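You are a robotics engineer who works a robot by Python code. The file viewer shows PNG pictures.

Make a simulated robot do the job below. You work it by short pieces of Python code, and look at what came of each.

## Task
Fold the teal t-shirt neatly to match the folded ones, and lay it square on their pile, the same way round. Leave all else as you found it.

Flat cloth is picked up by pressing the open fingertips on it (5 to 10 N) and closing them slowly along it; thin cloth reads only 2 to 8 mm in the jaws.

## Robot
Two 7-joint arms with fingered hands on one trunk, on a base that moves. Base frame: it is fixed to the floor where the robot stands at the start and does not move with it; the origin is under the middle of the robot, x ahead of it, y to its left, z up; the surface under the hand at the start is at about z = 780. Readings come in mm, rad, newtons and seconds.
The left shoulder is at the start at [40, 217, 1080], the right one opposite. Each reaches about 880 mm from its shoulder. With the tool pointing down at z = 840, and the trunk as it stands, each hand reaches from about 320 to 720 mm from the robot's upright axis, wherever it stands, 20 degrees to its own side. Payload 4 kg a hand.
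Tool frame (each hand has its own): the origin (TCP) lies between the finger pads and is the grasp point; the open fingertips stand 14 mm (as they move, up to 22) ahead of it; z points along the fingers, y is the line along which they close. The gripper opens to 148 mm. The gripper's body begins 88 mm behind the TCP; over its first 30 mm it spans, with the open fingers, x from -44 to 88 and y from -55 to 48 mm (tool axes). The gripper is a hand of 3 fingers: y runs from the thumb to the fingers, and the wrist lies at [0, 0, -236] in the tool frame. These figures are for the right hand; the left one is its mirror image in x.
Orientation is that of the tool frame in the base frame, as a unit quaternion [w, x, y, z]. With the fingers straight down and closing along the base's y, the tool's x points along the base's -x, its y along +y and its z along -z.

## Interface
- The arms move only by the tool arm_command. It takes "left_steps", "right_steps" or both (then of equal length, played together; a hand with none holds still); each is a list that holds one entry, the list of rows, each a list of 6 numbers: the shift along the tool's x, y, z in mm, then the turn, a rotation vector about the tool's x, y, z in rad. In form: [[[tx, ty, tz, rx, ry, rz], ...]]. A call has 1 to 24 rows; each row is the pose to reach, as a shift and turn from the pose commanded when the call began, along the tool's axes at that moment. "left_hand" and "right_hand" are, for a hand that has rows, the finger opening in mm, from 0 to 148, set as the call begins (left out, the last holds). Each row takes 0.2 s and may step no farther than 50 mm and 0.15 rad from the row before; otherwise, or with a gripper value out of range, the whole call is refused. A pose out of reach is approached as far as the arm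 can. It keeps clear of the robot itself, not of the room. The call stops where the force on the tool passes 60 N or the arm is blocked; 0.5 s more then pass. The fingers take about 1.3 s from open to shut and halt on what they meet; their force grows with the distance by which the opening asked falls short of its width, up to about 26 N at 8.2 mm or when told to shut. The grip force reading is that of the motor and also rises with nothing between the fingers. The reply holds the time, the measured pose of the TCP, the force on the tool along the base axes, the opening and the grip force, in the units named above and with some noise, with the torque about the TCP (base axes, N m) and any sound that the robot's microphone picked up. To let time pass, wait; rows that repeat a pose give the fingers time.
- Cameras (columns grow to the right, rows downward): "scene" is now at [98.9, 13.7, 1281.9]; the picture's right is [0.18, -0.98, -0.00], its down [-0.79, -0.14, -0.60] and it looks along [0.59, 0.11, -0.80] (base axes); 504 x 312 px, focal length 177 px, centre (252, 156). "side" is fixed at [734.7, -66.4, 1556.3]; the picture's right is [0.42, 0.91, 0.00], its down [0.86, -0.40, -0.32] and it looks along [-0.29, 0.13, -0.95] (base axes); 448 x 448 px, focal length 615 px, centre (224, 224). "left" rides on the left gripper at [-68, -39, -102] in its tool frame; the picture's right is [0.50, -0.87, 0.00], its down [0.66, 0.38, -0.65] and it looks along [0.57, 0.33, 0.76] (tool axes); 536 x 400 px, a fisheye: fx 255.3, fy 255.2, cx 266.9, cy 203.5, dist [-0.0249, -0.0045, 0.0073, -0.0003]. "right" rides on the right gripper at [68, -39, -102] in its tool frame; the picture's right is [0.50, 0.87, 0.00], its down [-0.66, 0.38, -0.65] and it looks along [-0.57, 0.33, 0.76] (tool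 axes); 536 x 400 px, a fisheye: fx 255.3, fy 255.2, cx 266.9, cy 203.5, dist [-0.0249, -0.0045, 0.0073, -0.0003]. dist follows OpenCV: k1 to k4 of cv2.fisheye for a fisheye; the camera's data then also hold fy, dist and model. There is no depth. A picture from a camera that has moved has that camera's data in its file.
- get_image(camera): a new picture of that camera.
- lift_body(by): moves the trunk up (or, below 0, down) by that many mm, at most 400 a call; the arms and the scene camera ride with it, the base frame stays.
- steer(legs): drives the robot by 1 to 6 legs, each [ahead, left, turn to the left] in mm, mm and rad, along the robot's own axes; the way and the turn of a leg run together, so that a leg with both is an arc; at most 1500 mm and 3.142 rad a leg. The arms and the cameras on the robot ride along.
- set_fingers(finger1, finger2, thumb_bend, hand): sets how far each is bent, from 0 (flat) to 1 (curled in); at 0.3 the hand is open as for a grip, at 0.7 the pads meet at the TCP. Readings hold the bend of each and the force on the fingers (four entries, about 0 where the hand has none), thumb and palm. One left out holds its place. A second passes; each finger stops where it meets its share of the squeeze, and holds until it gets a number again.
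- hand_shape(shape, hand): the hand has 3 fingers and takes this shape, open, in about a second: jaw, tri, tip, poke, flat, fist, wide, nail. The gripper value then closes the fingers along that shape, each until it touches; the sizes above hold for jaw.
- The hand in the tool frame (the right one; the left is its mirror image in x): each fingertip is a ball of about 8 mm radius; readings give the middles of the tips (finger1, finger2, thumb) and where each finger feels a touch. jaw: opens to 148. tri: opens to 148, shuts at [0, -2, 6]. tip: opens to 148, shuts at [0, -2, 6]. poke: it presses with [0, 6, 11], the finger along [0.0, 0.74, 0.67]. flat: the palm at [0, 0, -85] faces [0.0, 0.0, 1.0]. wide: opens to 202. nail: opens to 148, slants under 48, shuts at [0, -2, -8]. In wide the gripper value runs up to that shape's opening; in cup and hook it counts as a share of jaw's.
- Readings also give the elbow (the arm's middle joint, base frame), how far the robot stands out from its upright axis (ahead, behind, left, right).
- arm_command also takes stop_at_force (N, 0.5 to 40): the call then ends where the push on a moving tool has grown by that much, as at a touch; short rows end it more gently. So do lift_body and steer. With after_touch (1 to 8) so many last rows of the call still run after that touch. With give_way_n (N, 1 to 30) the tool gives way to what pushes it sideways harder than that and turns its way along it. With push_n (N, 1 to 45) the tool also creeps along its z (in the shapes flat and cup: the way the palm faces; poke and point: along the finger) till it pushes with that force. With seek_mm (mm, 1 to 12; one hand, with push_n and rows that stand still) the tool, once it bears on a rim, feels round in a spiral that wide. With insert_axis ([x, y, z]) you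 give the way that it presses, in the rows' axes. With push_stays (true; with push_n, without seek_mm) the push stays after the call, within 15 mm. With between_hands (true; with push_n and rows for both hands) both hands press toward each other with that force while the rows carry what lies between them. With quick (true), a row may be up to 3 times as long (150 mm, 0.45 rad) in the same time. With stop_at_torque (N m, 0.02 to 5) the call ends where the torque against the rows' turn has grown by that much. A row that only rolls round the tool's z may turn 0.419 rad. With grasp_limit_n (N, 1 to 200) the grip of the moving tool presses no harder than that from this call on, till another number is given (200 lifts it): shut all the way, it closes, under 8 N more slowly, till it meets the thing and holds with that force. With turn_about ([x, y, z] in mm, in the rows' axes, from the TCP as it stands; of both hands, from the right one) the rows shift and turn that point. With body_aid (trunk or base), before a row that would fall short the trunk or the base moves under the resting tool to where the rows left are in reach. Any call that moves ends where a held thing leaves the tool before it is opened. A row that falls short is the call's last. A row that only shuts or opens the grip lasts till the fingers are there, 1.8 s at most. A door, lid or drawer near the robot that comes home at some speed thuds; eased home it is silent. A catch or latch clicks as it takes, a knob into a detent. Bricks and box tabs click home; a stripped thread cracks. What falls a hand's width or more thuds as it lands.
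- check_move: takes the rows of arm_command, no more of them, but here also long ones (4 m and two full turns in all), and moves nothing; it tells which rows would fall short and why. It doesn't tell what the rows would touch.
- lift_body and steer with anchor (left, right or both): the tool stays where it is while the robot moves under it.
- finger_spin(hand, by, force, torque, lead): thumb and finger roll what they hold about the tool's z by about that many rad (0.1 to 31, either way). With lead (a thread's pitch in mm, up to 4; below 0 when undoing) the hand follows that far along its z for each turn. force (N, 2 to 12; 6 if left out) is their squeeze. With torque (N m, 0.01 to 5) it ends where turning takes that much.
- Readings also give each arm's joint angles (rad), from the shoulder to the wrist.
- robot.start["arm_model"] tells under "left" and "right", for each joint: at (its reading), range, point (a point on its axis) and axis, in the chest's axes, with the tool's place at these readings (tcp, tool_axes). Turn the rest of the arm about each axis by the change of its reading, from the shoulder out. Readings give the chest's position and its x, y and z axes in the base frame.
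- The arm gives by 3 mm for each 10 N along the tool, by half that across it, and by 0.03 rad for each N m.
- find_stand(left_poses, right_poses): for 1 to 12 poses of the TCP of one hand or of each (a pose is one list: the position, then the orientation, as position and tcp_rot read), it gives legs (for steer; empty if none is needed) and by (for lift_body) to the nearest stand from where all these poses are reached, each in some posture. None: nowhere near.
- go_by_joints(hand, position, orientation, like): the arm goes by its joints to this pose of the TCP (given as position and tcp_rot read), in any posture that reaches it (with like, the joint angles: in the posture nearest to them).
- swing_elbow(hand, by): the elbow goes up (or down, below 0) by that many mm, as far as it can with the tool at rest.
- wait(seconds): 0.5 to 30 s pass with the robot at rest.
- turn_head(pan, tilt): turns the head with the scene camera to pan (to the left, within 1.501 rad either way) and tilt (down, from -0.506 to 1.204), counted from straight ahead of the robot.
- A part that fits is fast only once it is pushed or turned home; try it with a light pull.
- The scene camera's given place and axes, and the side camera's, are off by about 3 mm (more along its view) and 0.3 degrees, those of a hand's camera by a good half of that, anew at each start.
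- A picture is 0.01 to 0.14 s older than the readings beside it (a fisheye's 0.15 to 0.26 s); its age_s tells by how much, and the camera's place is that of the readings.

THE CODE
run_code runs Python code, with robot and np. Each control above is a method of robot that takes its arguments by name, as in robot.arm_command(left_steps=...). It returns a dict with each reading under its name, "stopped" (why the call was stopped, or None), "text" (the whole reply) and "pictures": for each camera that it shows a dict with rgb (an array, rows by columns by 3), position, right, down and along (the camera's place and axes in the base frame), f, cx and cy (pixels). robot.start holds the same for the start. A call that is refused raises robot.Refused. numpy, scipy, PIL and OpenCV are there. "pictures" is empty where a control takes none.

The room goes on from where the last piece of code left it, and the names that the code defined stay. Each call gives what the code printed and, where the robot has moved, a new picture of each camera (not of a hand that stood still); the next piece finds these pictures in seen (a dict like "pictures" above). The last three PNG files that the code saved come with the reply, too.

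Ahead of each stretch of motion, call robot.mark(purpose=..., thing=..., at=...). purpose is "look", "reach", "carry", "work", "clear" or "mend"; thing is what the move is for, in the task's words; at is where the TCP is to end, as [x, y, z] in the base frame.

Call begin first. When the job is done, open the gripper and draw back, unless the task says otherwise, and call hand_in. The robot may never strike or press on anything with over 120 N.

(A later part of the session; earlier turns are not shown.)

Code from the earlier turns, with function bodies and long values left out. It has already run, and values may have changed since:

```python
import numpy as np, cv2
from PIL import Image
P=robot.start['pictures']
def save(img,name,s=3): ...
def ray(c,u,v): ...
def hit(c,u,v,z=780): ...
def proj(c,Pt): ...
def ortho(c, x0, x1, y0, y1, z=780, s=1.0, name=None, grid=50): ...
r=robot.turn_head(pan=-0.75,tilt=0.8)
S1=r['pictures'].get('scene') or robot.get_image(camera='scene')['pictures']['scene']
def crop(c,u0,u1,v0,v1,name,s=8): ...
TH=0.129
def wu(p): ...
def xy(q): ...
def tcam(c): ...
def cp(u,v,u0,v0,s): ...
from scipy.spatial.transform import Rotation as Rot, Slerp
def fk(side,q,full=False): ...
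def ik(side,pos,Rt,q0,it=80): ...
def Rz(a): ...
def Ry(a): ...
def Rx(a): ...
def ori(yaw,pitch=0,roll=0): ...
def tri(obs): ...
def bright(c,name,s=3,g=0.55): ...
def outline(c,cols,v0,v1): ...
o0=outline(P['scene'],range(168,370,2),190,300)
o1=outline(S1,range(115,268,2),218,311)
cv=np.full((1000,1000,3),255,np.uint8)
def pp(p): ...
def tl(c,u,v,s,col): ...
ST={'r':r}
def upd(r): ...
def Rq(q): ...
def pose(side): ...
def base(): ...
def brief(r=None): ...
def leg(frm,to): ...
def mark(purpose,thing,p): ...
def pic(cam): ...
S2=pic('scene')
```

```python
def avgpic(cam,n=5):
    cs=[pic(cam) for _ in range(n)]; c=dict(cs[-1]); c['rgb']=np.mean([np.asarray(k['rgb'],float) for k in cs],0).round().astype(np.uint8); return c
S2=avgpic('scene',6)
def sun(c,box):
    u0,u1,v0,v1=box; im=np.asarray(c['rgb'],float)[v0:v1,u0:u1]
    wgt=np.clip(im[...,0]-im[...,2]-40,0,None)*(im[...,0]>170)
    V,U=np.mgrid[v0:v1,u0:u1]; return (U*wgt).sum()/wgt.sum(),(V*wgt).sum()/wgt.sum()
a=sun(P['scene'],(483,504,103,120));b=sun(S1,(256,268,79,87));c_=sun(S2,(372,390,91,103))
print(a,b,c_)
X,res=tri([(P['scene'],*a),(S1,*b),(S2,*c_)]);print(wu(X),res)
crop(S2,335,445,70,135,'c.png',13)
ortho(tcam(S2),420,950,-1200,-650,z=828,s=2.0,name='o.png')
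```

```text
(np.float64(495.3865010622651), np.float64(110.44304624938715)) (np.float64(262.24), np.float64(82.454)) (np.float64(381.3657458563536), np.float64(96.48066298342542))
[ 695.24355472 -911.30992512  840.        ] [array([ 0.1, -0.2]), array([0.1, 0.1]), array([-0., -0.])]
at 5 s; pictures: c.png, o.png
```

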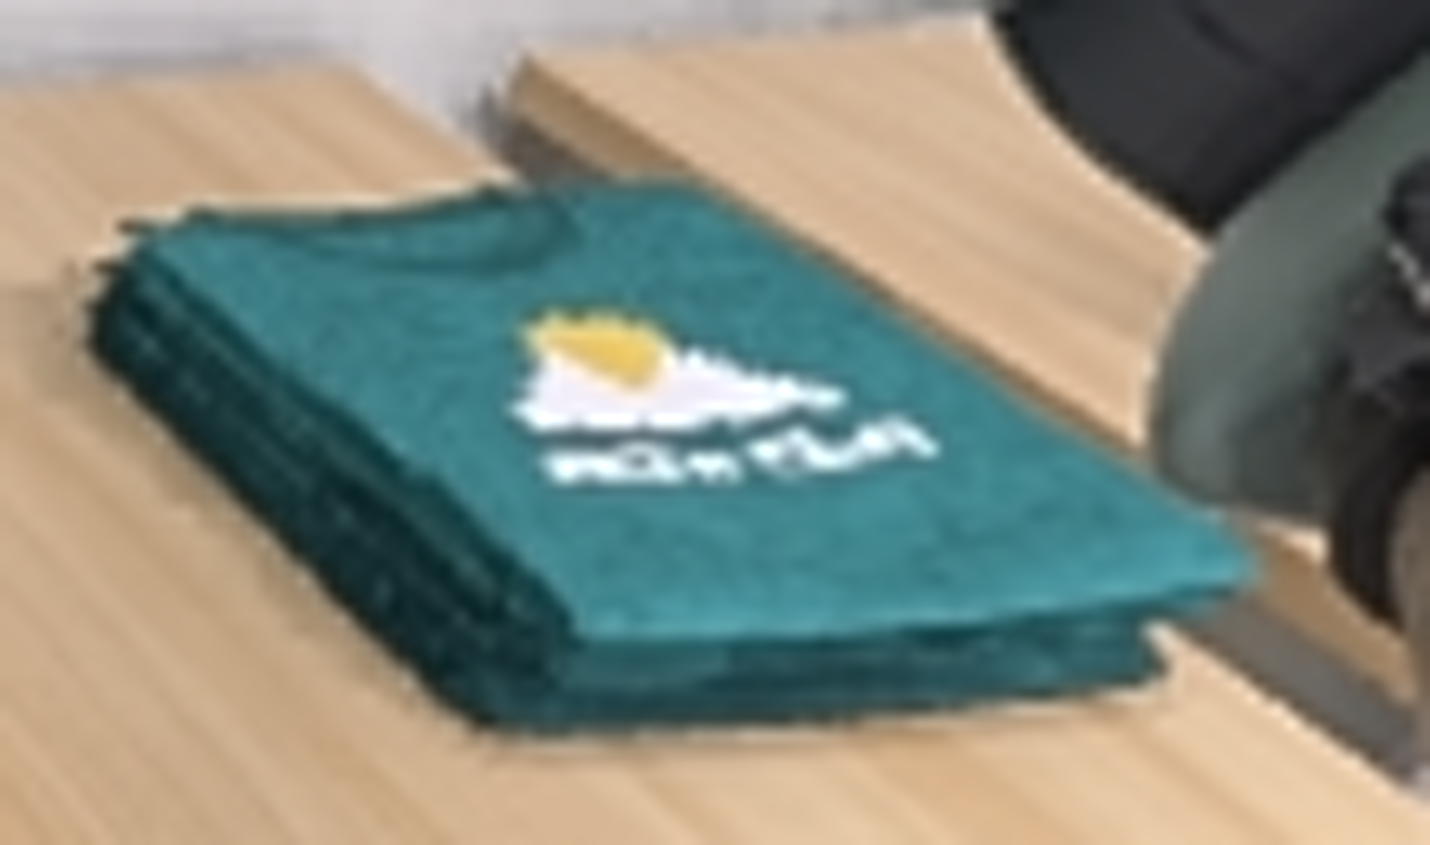

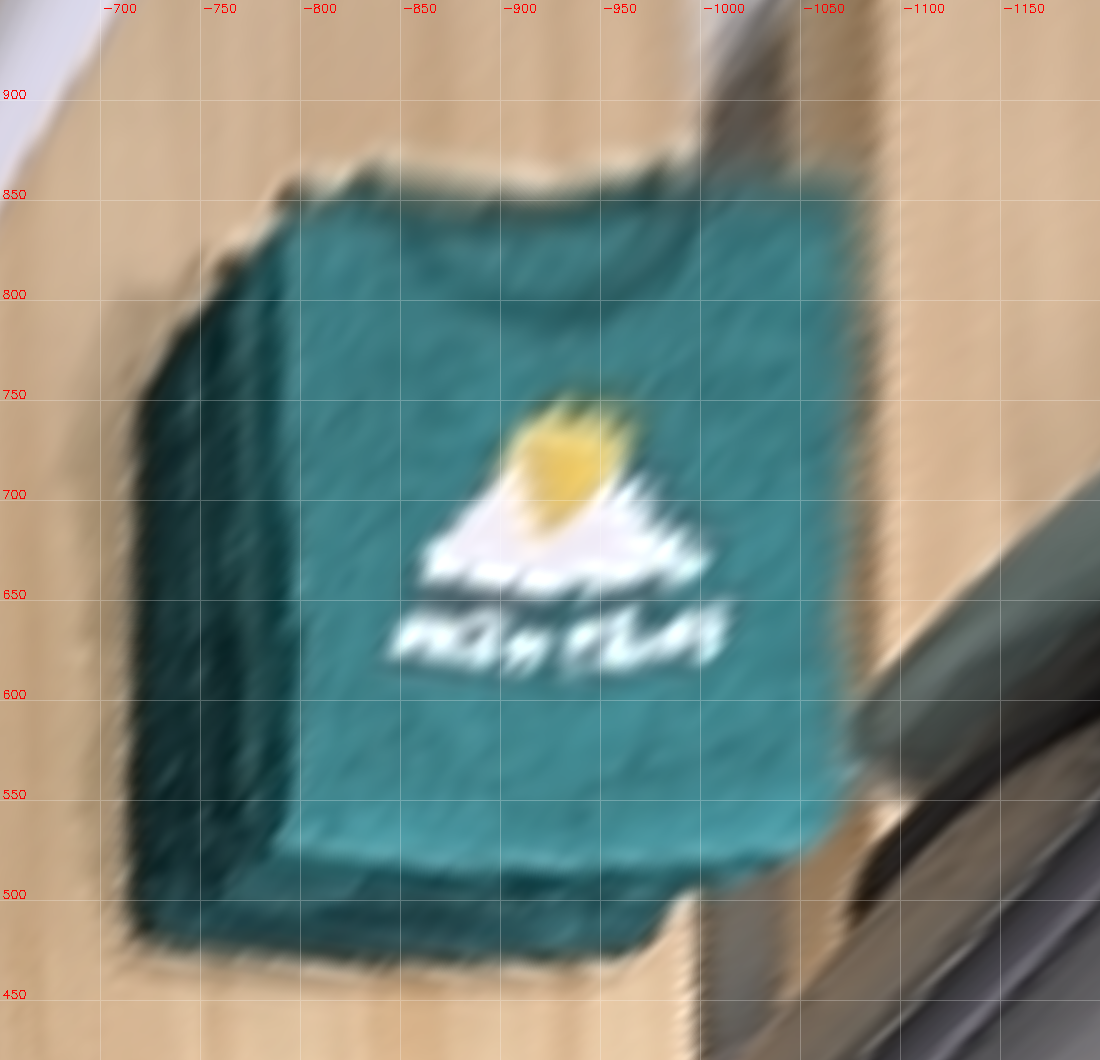

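```python
from scipy.interpolate import CubicSpline, PchipInterpolator
def path(side,wps,start=None):
    """wps: list of (pos,R) in table frame -> dense function on knots 0..len(wps)"""
    p0,R_0=start or pose(side)
    Ps=np.array([p0]+[np.asarray(w[0],float) for w in wps]); Rs=Rot.from_matrix([R_0]+[w[1] for w in wps])
    return Ps,Rs
def sample(paths,vmax=40,amax=0.12,n=None,ease=True):
    K=len(next(iter(paths.values()))[0])
    seg=np.zeros(K-1)
    for Ps,Rs in paths.values():
        d=np.linalg.norm(np.diff(Ps,axis=0),axis=1)/vmax
        a=np.array([(Rs[i+1]*Rs[i].inv()).magnitude() for i in range(K-1)])/amax
        seg=np.maximum(seg,np.maximum(d,a))
    seg=np.maximum(seg,1e-3); T=np.r_[0,np.cumsum(seg)]
    if n is None: n=int(np.ceil(T[-1]))+(2 if ease else 0)
    v=np.ones(n)
    if ease and n>=5: v[0]=v[-1]=0.35; v[1]=v[-2]=0.75
    t=np.clip(np.cumsum(v)/v.sum()*T[-1],0,T[-1])
    out={}
    for s,(Ps,Rs) in paths.items():
        f=PchipInterpolator(T,Ps,axis=0); sl=Slerp(T,Rs)
        out[s]=[(f(x),sl(x).as_matrix()) for x in t]
    return out
def rows(side,poses):
    p0,R_0=pose(side)
    return [[float(x) for x in np.r_[R_0.T@(p-p0),Rot.from_matrix(R_0.T@R).as_rotvec()]] for p,R in poses]
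def plan(left=None,right=None,**k):
    ps={}
    if left: ps['left']=path('left',left)
    if right: ps['right']=path('right',right)
    return sample(ps,**k)
def check(pl):
    a={s+'_steps':[rows(s,v[:24])] for s,v in pl.items()}
    print(len(next(iter(pl.values()))),'rows:',robot.check_move(**a)['text'][:900])
def go(pl,**k):
    n=len(next(iter(pl.values())))
    m=int(np.ceil(n/24)); cuts=np.linspace(0,n,m+1).round().astype(int)
    for i,j in zip(cuts[:-1],cuts[1:]):
        a={s+'_steps':[rows(s,v[i:j])] for s,v in pl.items()}
        r=upd(robot.arm_command(**a,**k))
        if r['stopped']: break
    brief(); return r
GL=np.array([380,156.]);GR=np.array([498,-331.])
pl=plan(left=[((368,152,880),ori(100)),((*GL,812),ori(138))],right=[((465,-312,885),ori(55)),((*GR,812),ori(75))],vmax=40,amax=0.125)
check(pl)
```

```text
22 rows: every row is in reach
left fingertips at the last pose, as now bent (base frame): [[273.0, 210.0, 807.0], [390.0, 129.0, 807.0], [401.0, 271.0, 807.0]]
right fingertips at the last pose, as now bent (base frame): [[485.0, -331.0, 807.0], [503.0, -190.0, 807.0], [616.0, -276.0, 807.0]]
at 5 s; pictures: scene, side
```

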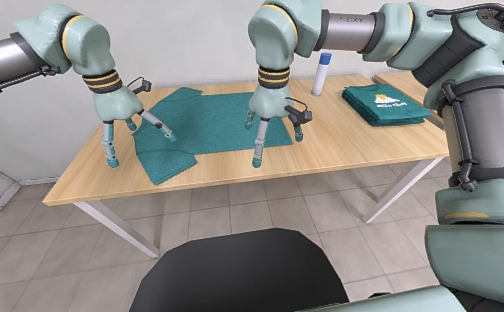

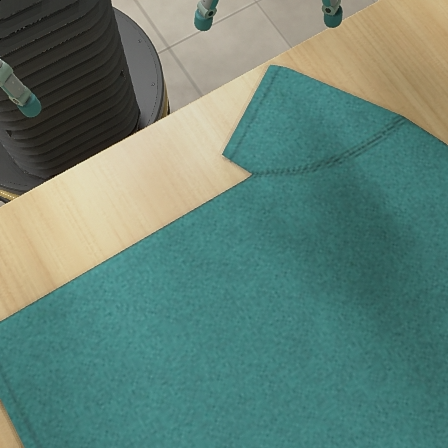

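```python
pl=plan(left=[((368,152,885),ori(100)),((*GL,816),ori(138))],right=[((465,-312,890),ori(55)),((*GR,816),ori(75))],vmax=40,amax=0.125)
mark('reach','teal t-shirt (near sleeve and hem corner)',[*GL,806])
r=go(pl,left_hand=56,right_hand=56)
print(r['left_fingertips'],r['right_fingertips'])
def tips(s):
    p,R=pose(s); return np.array([p+R@np.array(t) for t in ST['r'][s+'_fingertips']])
print(tips('left').round(0),tips('right').round(0))
L=pic('left');Rr=pic('right')
a=ortho(tcam(L),280,500,20,300,z=783,s=2.7);b=ortho(tcam(Rr),400,620,-450,-170,z=783,s=2.7)
Image.fromarray(np.hstack([a,b])).save('o.png')
```

```text
t 11.4 stopped None base [-1.73391e+02 -9.36730e+01 -6.00000e-03] chest z 1082.3
  left [378.5 156.6 816.7] zax [-0.01 -0.   -1.  ] F [0.6, 0.0, -1.0] w 55.0 g 0.1 ff [0.1, 0.0, 0.0, 0.0, 0.0, 0.0] q [ 1.34  0.7  -1.27  1.55 -2.48  2.12  0.92]
  right [ 498.2 -331.7  816.7] zax [-0. -0. -1.] F [0.4, 0.0, 0.5] w 55.7 g 0.0 ff [0.0, 0.1, 0.0, 0.0, 0.0, 0.0] q [ 1.63  0.33 -1.92  0.72 -1.79  1.68  0.11]
  >> ["left joints allow a turn about the tool's z of: [4.189, -2.269]", "right joints allow a turn about the tool's z of: [2.967, -2.967]"]
[[-30.9, 18.0, 5.8], [31.0, 17.5, 5.7], [-0.1, -35.8, 6.2]] [[31.4, 17.1, 6.5], [-30.9, 17.9, 6.0], [-0.5, -36.1, 6.5]]
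[[343. 164. 811.]
 [390. 123. 811.]
 [402. 183. 810.]] [[ 474. -358.  810.]
 [ 489. -297.  811.]
 [ 533. -340.  810.]]
at 11 s; pictures: scene, right, left, side, o.png
```

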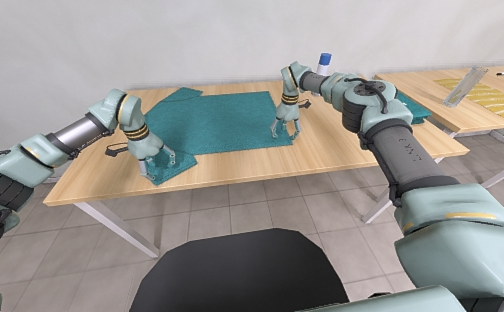

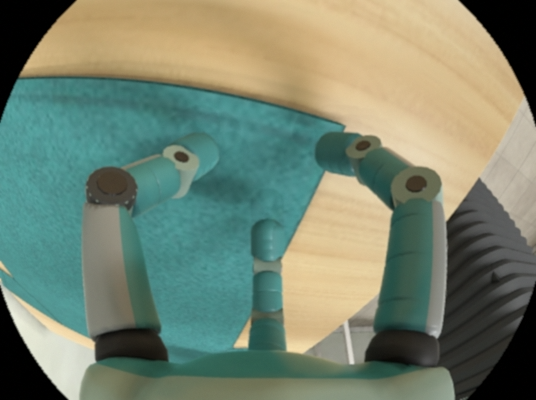

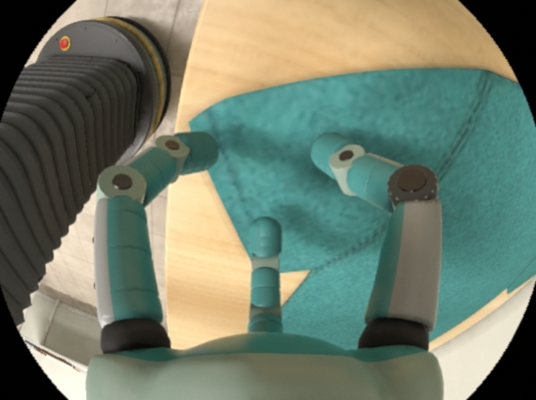

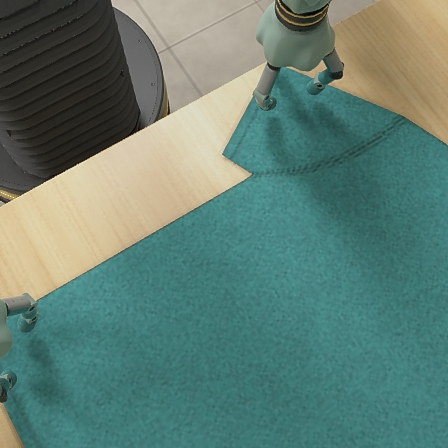

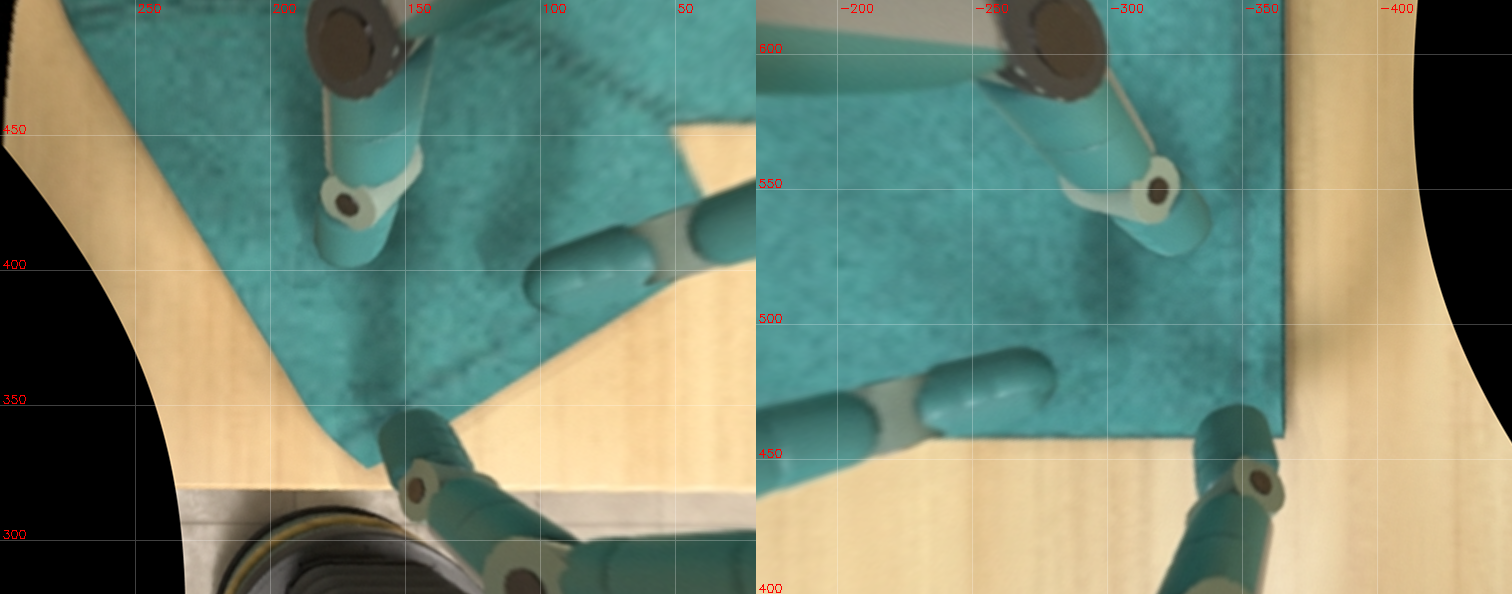

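```python
pl=plan(left=[((380,155,801),ori(138))],right=[((497,-328,801),ori(75))],n=3,ease=False)
go(pl)
Z=[[[0,0,0,0,0,0]]*4]
r=upd(robot.arm_command(left_steps=Z,right_steps=Z,push_n=7)); brief()
```

```text
t 12.5 stopped None base [-1.73391e+02 -9.36730e+01 -6.00000e-03] chest z 1082.3
  left [380.2 153.  800.4] zax [ 0.    0.01 -1.  ] F [-0.4, -0.3, -0.2] w 55.0 g 0.1 ff [0.0, 0.1, 0.1, 0.0, 0.0, 0.1] q [ 1.31  0.69 -1.27  1.54 -2.49  2.08  0.95]
  right [ 493.7 -326.9  802.6] zax [-0. -0. -1.] F [0.3, -0.3, 0.0] w 55.7 g 0.0 ff [0.0, 0.0, 0.1, 0.1, 0.0, 0.0] q [ 1.61  0.33 -1.91  0.74 -1.79  1.65  0.14]
  >> ["left joints allow a turn about the tool's z of: [4.189, -2.269]", "right joints allow a turn about the tool's z of: [2.967, -3.142]"]
t 14.0 stopped None base [-1.73391e+02 -9.36730e+01 -6.00000e-03] chest z 1081.6
  left [379.1 154.5 795. ] zax [ 0.01  0.   -1.  ] F [-0.6, 0.1, 8.9] w 55.7 g 0.0 ff [0.0, 0.1, 0.0, 0.0, 0.0, 0.0] q [ 1.3   0.69 -1.27  1.53 -2.5   2.07  0.95]
  right [ 494.7 -328.2  796.4] zax [ 0.  0. -1.] F [-0.2, -1.2, 8.4] w 56.3 g 0.0 ff [0.0, 0.1, 0.0, 0.0, 0.1, 0.1] q [ 1.6   0.32 -1.91  0.72 -1.79  1.63  0.14]
  >> ["left joints allow a turn about the tool's z of: [4.189, -2.269]", "right joints allow a turn about the tool's z of: [2.967, -3.142]"]
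at 14 s; pictures: scene, right, left, side
```

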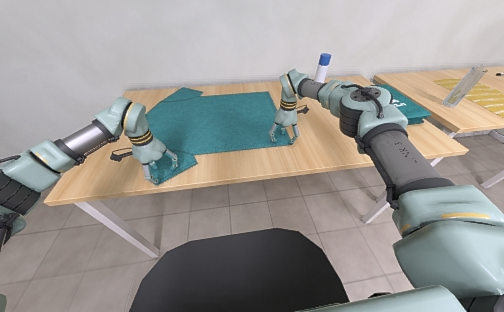

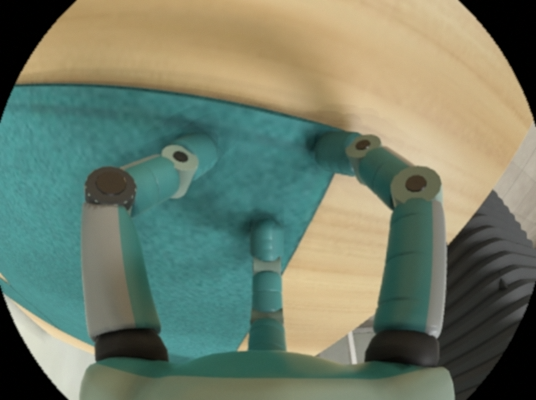

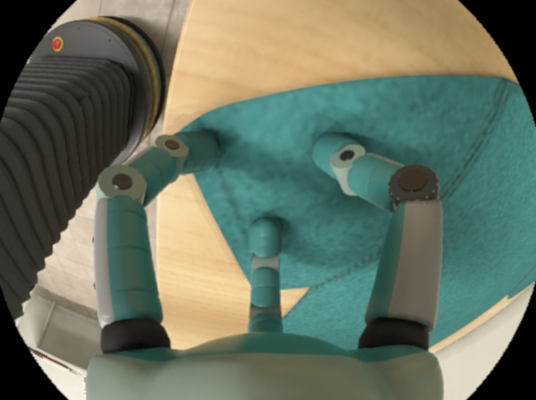

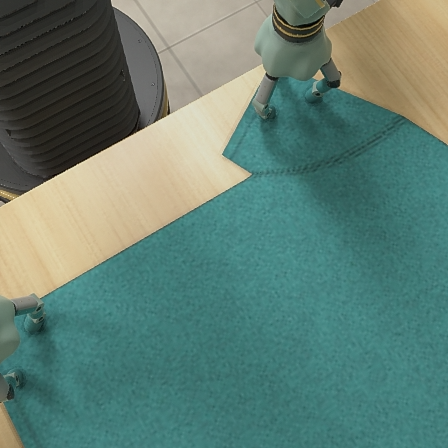

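```python
Z2=[[[0,0,0,0,0,0]]*2]
for o in (38,20):
    r=upd(robot.arm_command(left_steps=Z2,right_steps=Z2,push_n=7,left_hand=o,right_hand=o)); brief()
def two(a,b,name,s=1.5):
    save(np.hstack([a['rgb'],b['rgb']]),name,s)
L1=pic('left');R1=pic('right')
r=upd(robot.arm_command(left_steps=Z,right_steps=Z,push_n=7,left_hand=0,right_hand=0)); brief()
L2=pic('left');R2=pic('right')
def zoomh(c): return np.asarray(c['rgb'])[60:280,140:400]
save(np.vstack([np.hstack([zoomh(L1),zoomh(R1)]),np.hstack([zoomh(L2),zoomh(R2)])]),'g.png',2.6)
print(r['left_fingertips'],r['right_fingertips'])
```

```text
t 16.6 stopped None base [-1.73391e+02 -9.36730e+01 -6.00000e-03] chest z 1080.5
  left [381.  155.6 793.3] zax [ 0.  0. -1.] F [0.3, -0.6, 0.4] w 31.1 g 10.0 ff [0.1, 0.1, 0.1, 0.0, 0.0, 0.0] q [ 1.29  0.69 -1.27  1.54 -2.5   2.06  0.95]
  right [ 495.2 -328.5  792.3] zax [ 0.  0. -1.] F [-0.3, -0.1, -0.3] w 31.1 g 8.6 ff [0.0, 0.0, 0.0, 0.0, 0.0, 0.0] q [ 1.59  0.32 -1.91  0.73 -1.79  1.63  0.15]
  >> ["left joints allow a turn about the tool's z of: [4.189, -2.269]", "right joints allow a turn about the tool's z of: [2.967, -3.142]"]
t 18.7 stopped None base [-1.73391e+02 -9.36730e+01 -6.00000e-03] chest z 1081.4
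  left [380.4 155.3 795. ] zax [ 0.01  0.   -1.  ] F [-0.5, -0.5, 9.8] w 14.8 g 0.7 ff [0.0, 0.0, 0.1, 0.0, 0.1, 0.0] q [ 1.29  0.69 -1.27  1.54 -2.5   2.06  0.95]
  right [ 494.7 -327.6  794.3] zax [ 0.01 -0.   -1.  ] F [0.1, -0.3, 8.9] w 15.6 g 0.6 ff [0.1, 0.1, 0.0, 0.0, 0.0, 0.0] q [ 1.59  0.32 -1.91  0.72 -1.8   1.63  0.15]
  >> ["left joints allow a turn about the tool's z of: [4.189, -2.269]", "right joints allow a turn about the tool's z of: [2.967, -3.142]"]
t 20.1 stopped None base [-1.73391e+02 -9.36730e+01 -6.00000e-03] chest z 1081.7
  left [380.7 154.9 793. ] zax [ 0.01  0.01 -1.  ] F [0.0, 0.8, 5.1] w 13.9 g 25.9 ff [0.0, 0.1, 0.0, 0.0, 0.0, 0.0] q [ 1.29  0.69 -1.27  1.53 -2.5   2.06  0.95]
  right [ 496.1 -328.7  793.5] zax [ 0.  0. -1.] F [-0.9, -0.1, 8.2] w 11.9 g 26.0 ff [0.0, 0.0, 0.1, 0.0, 0.0, 0.0] q [ 1.59  0.32 -1.91  0.72 -1.8   1.62  0.15]
  >> ["left joints allow a turn about the tool's z of: [4.189, -2.269]", "right joints allow a turn about the tool's z of: [2.967, -3.142]"]
[[-7.1, 4.9, 2.9], [8.0, 5.8, 3.3], [-0.4, -8.8, 2.0]] [[4.5, 6.0, 1.8], [-3.0, 1.0, -0.5], [0.8, -6.5, 3.5]]
at 20 s; pictures: scene, right, left, side, g.png
```

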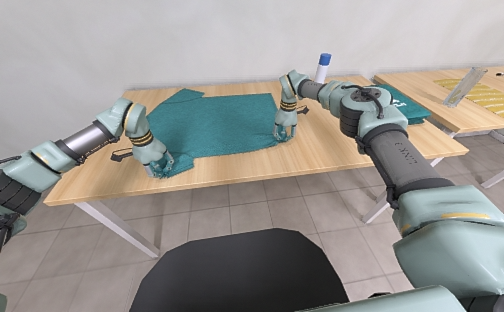

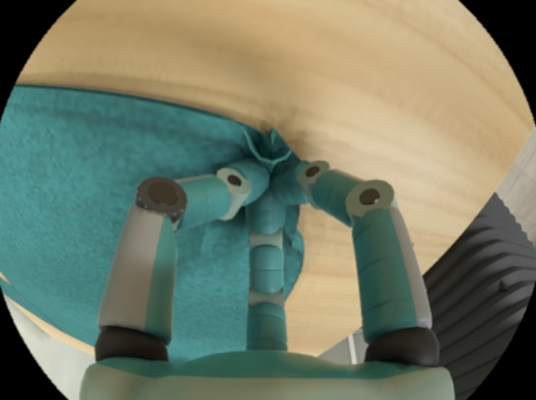

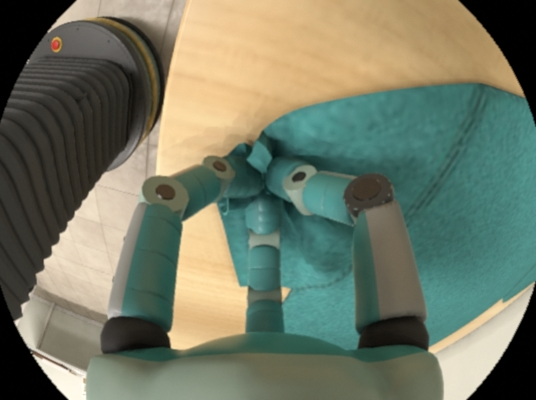

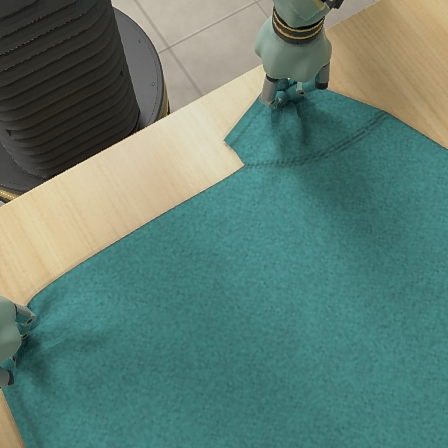

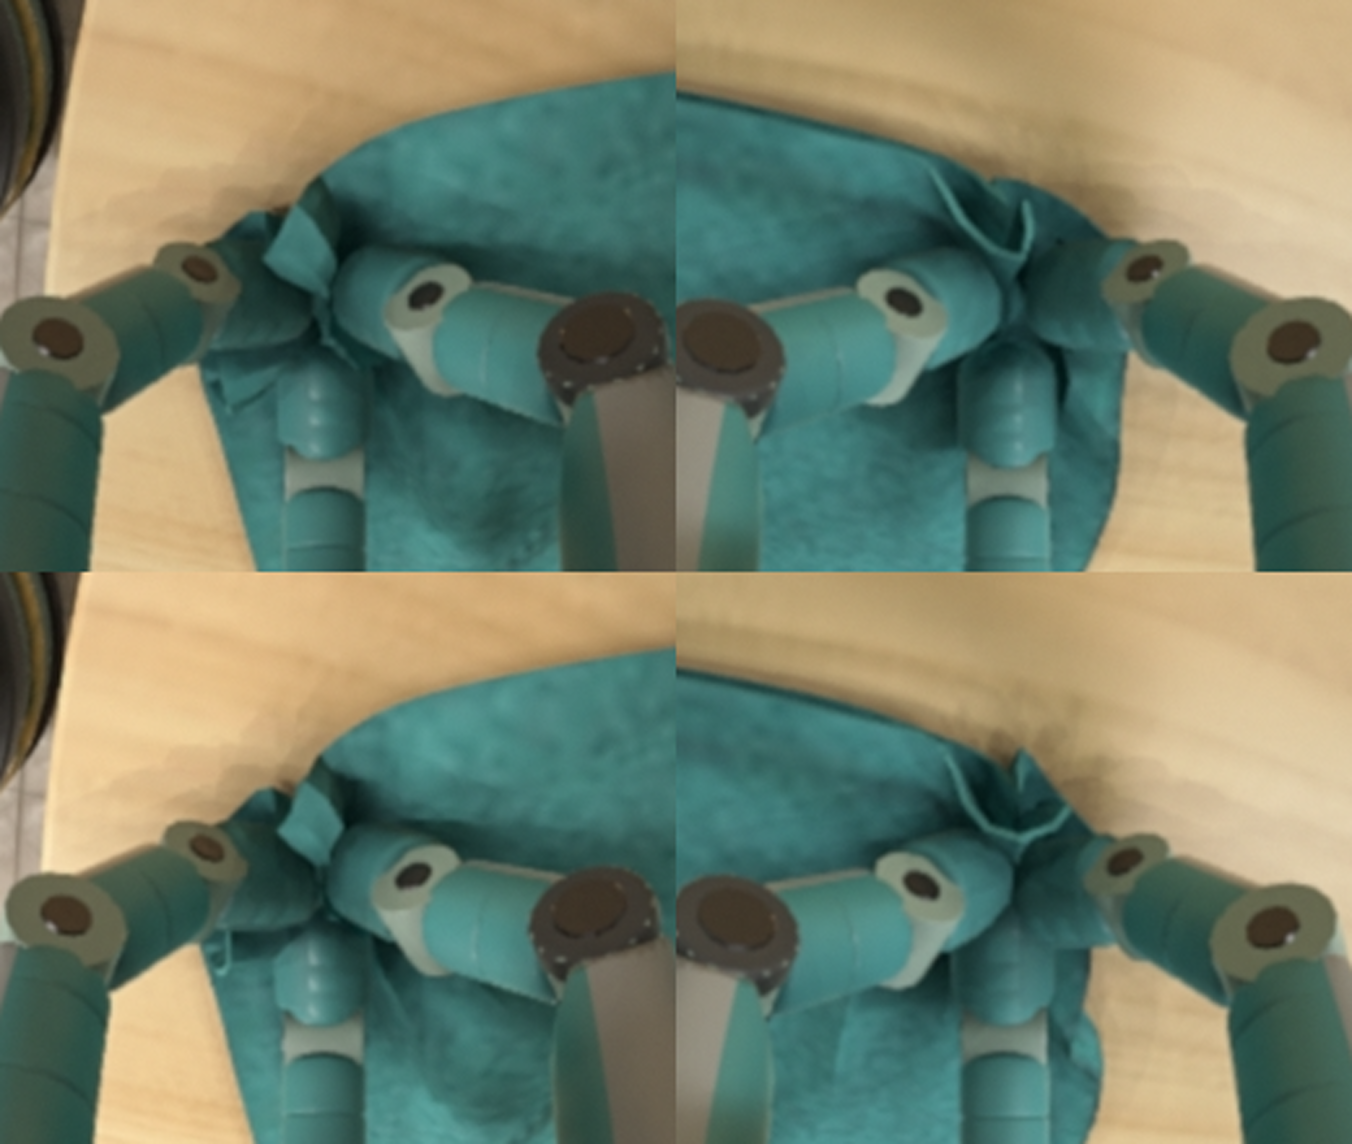

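```python
mark('work','teal t-shirt (draw it within reach)',[150,150,850])
pl=plan(left=[((374,153,815),ori(138)),((300,150,828),ori(138))],right=[((490,-326,815),ori(75)),((416,-323,828),ori(75))],vmax=20)
go(pl)
def views(name='o.png',w0=150,w1=1120,u0=-480,u1=520,z=782):
    S=pic('scene'); D=pic('side')
    a=ortho(tcam(S),w0,w1,u0,u1,z=z,s=1.1,name=name)
    ortho(tcam(D),230,880,-400,380,z=z,s=1.5,name='side_'+name)
    return S,D
S,D=views()
```

```text
t 21.6 stopped stopped in row 6 (right hand): the held thing left the tool; the commanded pose is now the measured one base [-1.7349e+02 -9.3660e+01 -6.0000e-03] chest z 1082.7
  left [358.8 152.5 817.8] zax [-0.01 -0.   -1.  ] F [-0.1, 0.5, -0.4] w 13.7 g 26.0 ff [0.0, 0.0, 0.0, 0.0, 0.0, 0.0] q [ 1.33  0.73 -1.27  1.64 -2.47  2.13  0.99]
  right [ 475.4 -324.5  816.8] zax [ 0.  0. -1.] F [0.1, -0.7, -0.7] w 0.0 g 0.1 ff [0.1, 0.0, 0.0, 0.0, 0.0, 0.0] q [ 1.66  0.41 -1.91  0.95 -1.82  1.64  0.27]
  >> ["left joints allow a turn about the tool's z of: [4.189, -2.269]", "right joints allow a turn about the tool's z of: [2.793, -3.142]", 'stopped in row 6 (right hand): the held thing left the tool; the commanded pose is now the measured one']
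at 23 s; pictures: scene, right, left, side, o.png, side_o.png
```

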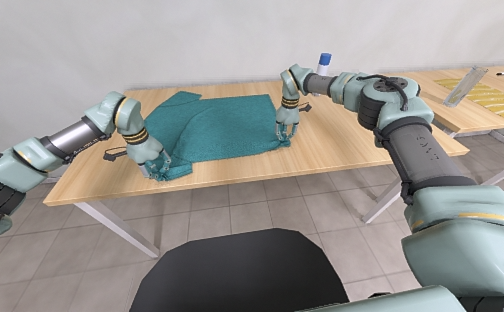

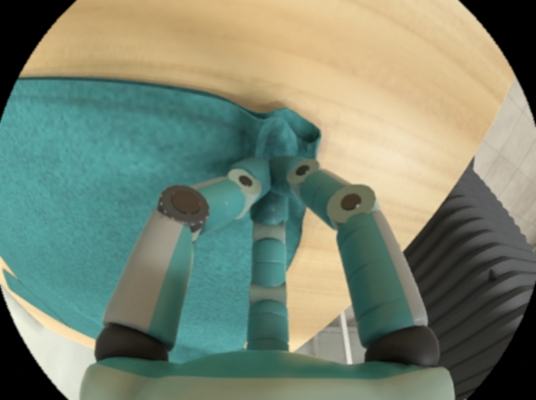

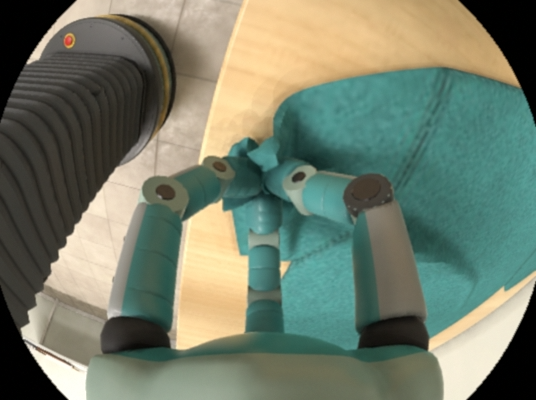

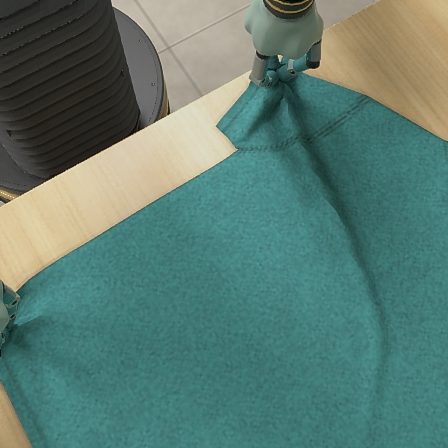

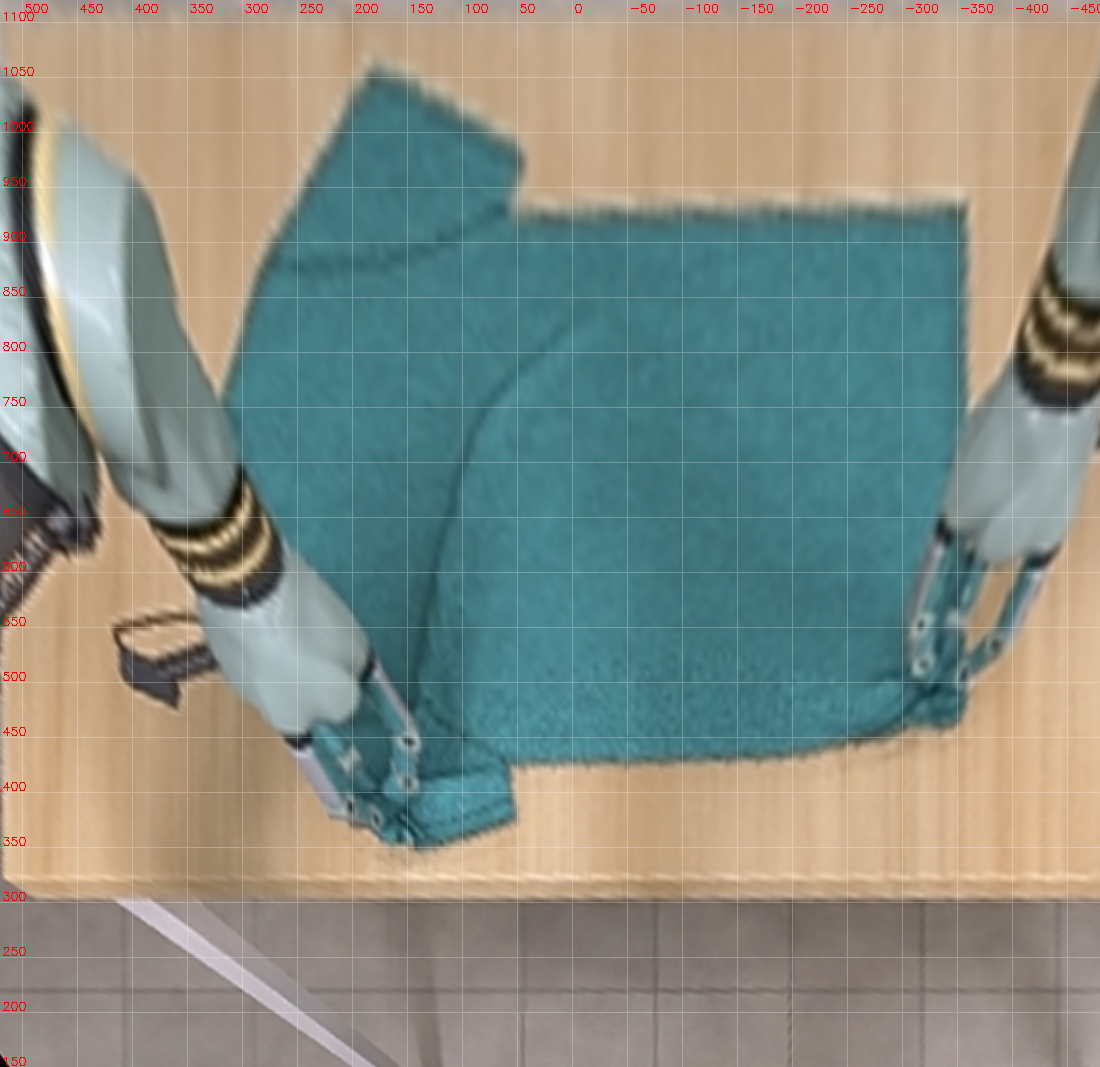

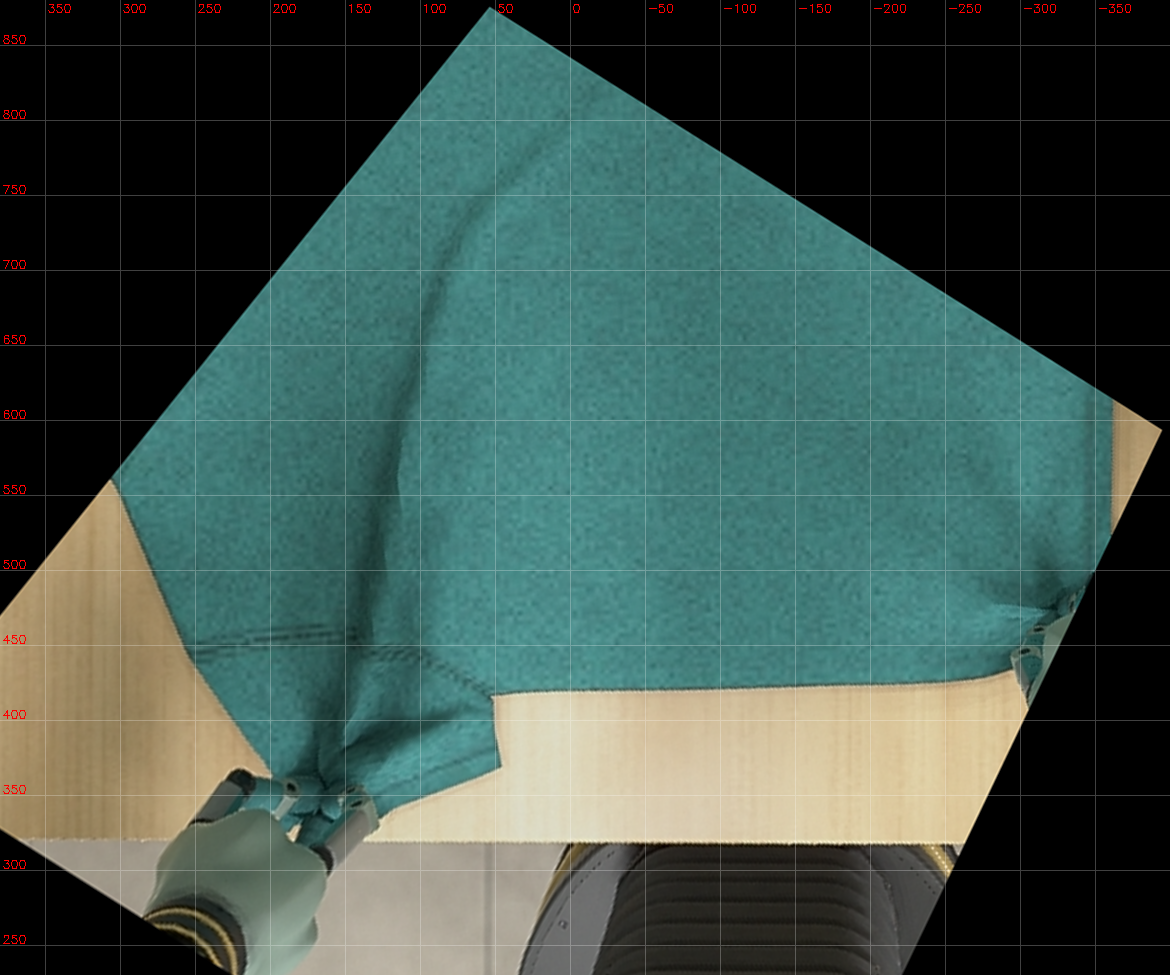

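```python
print(ST['r']['text'])
L=avgpic('left',3);Rr=avgpic('right',3)
save(np.hstack([zoomh(L),zoomh(Rr)]),'g.png',3)
ortho(tcam(Rr),380,600,-430,-170,z=783,s=4,name='o.png')
```

```text
clock: 21.6
left_position: [336.2, 197.4, 817.8]
left_tcp_rot: [0.003, 0.956, -0.294, -0.002]
left_contact_force: [-0.1, 0.5, -0.4]
left_wrist_torque: [-0.02, 0.01, 0.05]
left_grip_width: 13.7
left_finger_force: 26.0
left_shape: jaw
left_bend: [0.71, 0.7, 0.67]
left_finger forces: [0.0, 0.0, 0.0, 0.0, 0.0, 0.0]
left_fingertips: [[-7.1, 4.9, 2.9], [8.0, 5.8, 3.3], [-0.4, -8.8, 2.0]]
left_joint angles: [1.333, 0.731, -1.274, 1.642, -2.47, 2.126, 0.988]
left_elbow: [108.8, 362.1, 1020.8]
right_position: [513.2, -260.6, 816.8]
right_tcp_rot: [0.001, -0.66, 0.751, 0.0]
right_contact_force: [0.1, -0.7, -0.7]
right_wrist_torque: [-0.03, 0.02, -0.03]
right_grip_width: 0.0
right_finger_force: 0.1
right_shape: jaw
right_bend: [0.69, 0.7, 0.7]
right_finger forces: [0.1, 0.0, 0.0, 0.0, 0.0, 0.0]
right_fingertips: [[8.0, 5.8, 5.9], [-7.0, 5.1, 6.5], [0.6, -8.6, 5.6]]
right_joint angles: [1.662, 0.41, -1.911, 0.953, -1.817, 1.635, 0.272]
right_elbow: [270.5, -403.3, 1103.4]
left joints allow a turn about the tool's z of: [4.189, -2.269]
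right joints allow a turn about the tool's z of: [2.793, -3.142]
trunk travel left (down, up): [-252.0, 253.0]
robot x, y, heading: [-160.0, -115.2, 0.123]
stands out: [700.0, 276.0, 516.0, 412.0]
chest position: [-150.7, -113.0, 1082.7]
chest axes: [[0.9919, 0.1265, -0.0063], [-0.1265, 0.992, -0.0006], [0.0061, 0.0014, 1.0]]
head pan, tilt: [-0.15, 0.798]
stopped in row 6 (right hand): the held thing left the tool; the commanded pose is now the measured one
at 27 s; pictures: g.png, o.png
```

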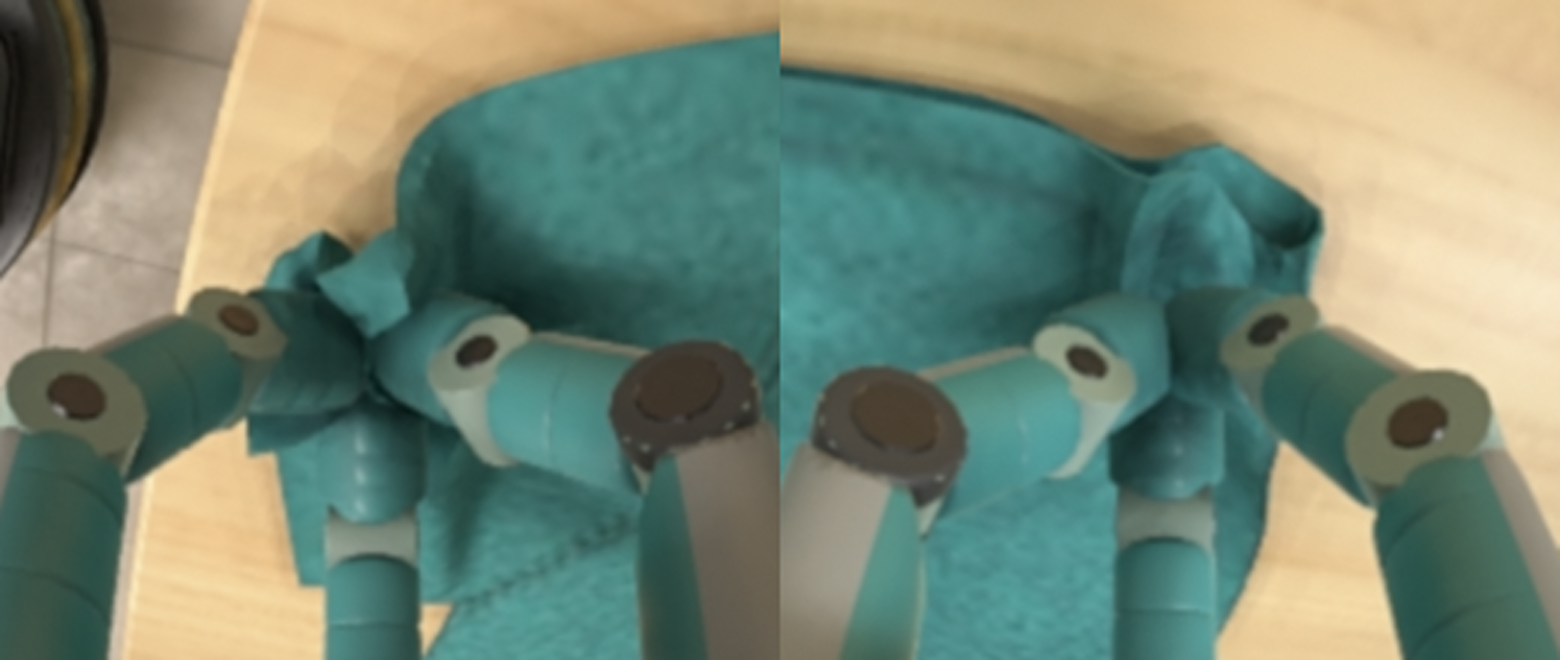

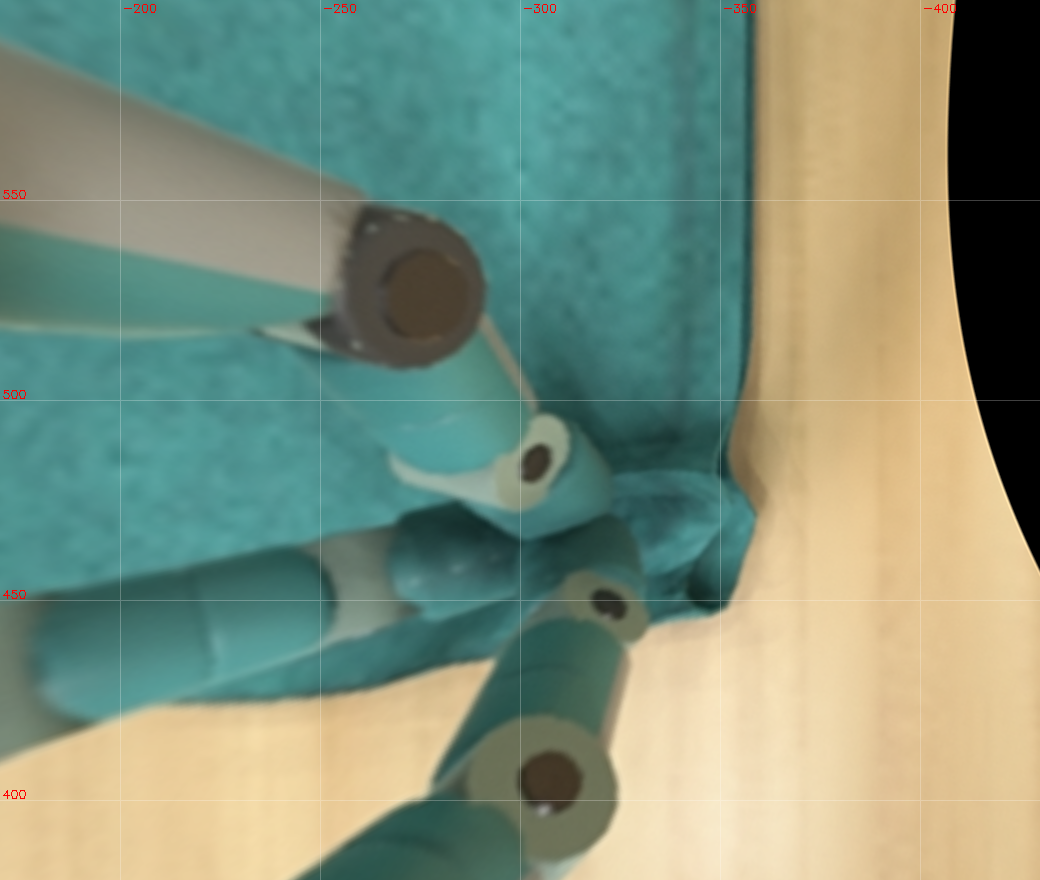

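```python
mark('mend','teal t-shirt (hem corner)',[482,-315,796])
pl=plan(right=[((480,-318,835),ori(30)),((484,-313,822),ori(-45))],amax=0.14)
check(pl)
go(pl)
r=upd(robot.set_fingers(finger1=0.68,finger2=0.68,thumb_bend=0.46,hand='right')); brief()
print(r['right_bend'],r['right_fingertips']); print(tips('right').round(0))
Rr=avgpic('right',2)
im=ortho(tcam(Rr),380,600,-430,-170,z=783,s=4)
for t in tips('right'): cv2.circle(im,(int((-170-t[1])*4),int((600-t[0])*4)),32,(255,0,0),1)
Image.fromarray(im).save('o.png')
```

```text
17 rows: every row is in reach
right fingertips at the last pose, as now bent (base frame): [[518.0, -242.0, 815.0], [526.0, -248.0, 815.0], [516.0, -252.0, 816.0]]
t 31.9 stopped None base [-1.73391e+02 -9.36730e+01 -6.00000e-03] chest z 1082.0
  left [358.  152.5 818.4] zax [-0. -0. -1.] F [0.0, 1.0, -0.3] w 13.6 g 26.2 ff [0.1, 0.0, 0.0, 0.0, 0.0, 0.0] q [ 1.33  0.73 -1.27  1.64 -2.47  2.12  0.99]
  right [ 482.4 -313.7  822.8] zax [ 0.  0. -1.] F [-0.5, -0.1, 0.5] w 0.2 g 25.7 ff [0.0, 0.0, 0.0, 0.1, 0.0, 0.1] q [ 1.62  0.38 -1.79  0.89 -1.94  1.72  2.33]
  >> ["right joints allow a turn about the tool's z of: [0.698, -5.236]"]
t 33.6 stopped None base [-1.73391e+02 -9.36730e+01 -6.00000e-03] chest z 1082.0
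  left [358.  152.5 818.4] zax [-0. -0. -1.] F [-0.4, -0.4, -0.3] w 13.6 g 25.8 ff [0.0, 0.0, 0.1, 0.0, 0.1, 0.0] q [ 1.33  0.73 -1.27  1.64 -2.47  2.12  0.99]
  right [ 482.3 -313.8  822.8] zax [ 0.  0. -1.] F [-0.3, 0.8, 0.5] w 43.3 g 0.1 ff [0.0, 0.1, 0.0, 0.1, 0.0, 0.0] q [ 1.62  0.38 -1.79  0.89 -1.94  1.72  2.32]
[0.68, 0.68, 0.46] [[10.4, 6.0, 6.9], [-9.6, 6.7, 5.6], [0.6, -51.5, 6.7]]
[[ 479. -302.  816.]
 [ 494. -316.  817.]
 [ 446. -350.  816.]]
at 34 s; pictures: scene, right, side, o.png
```

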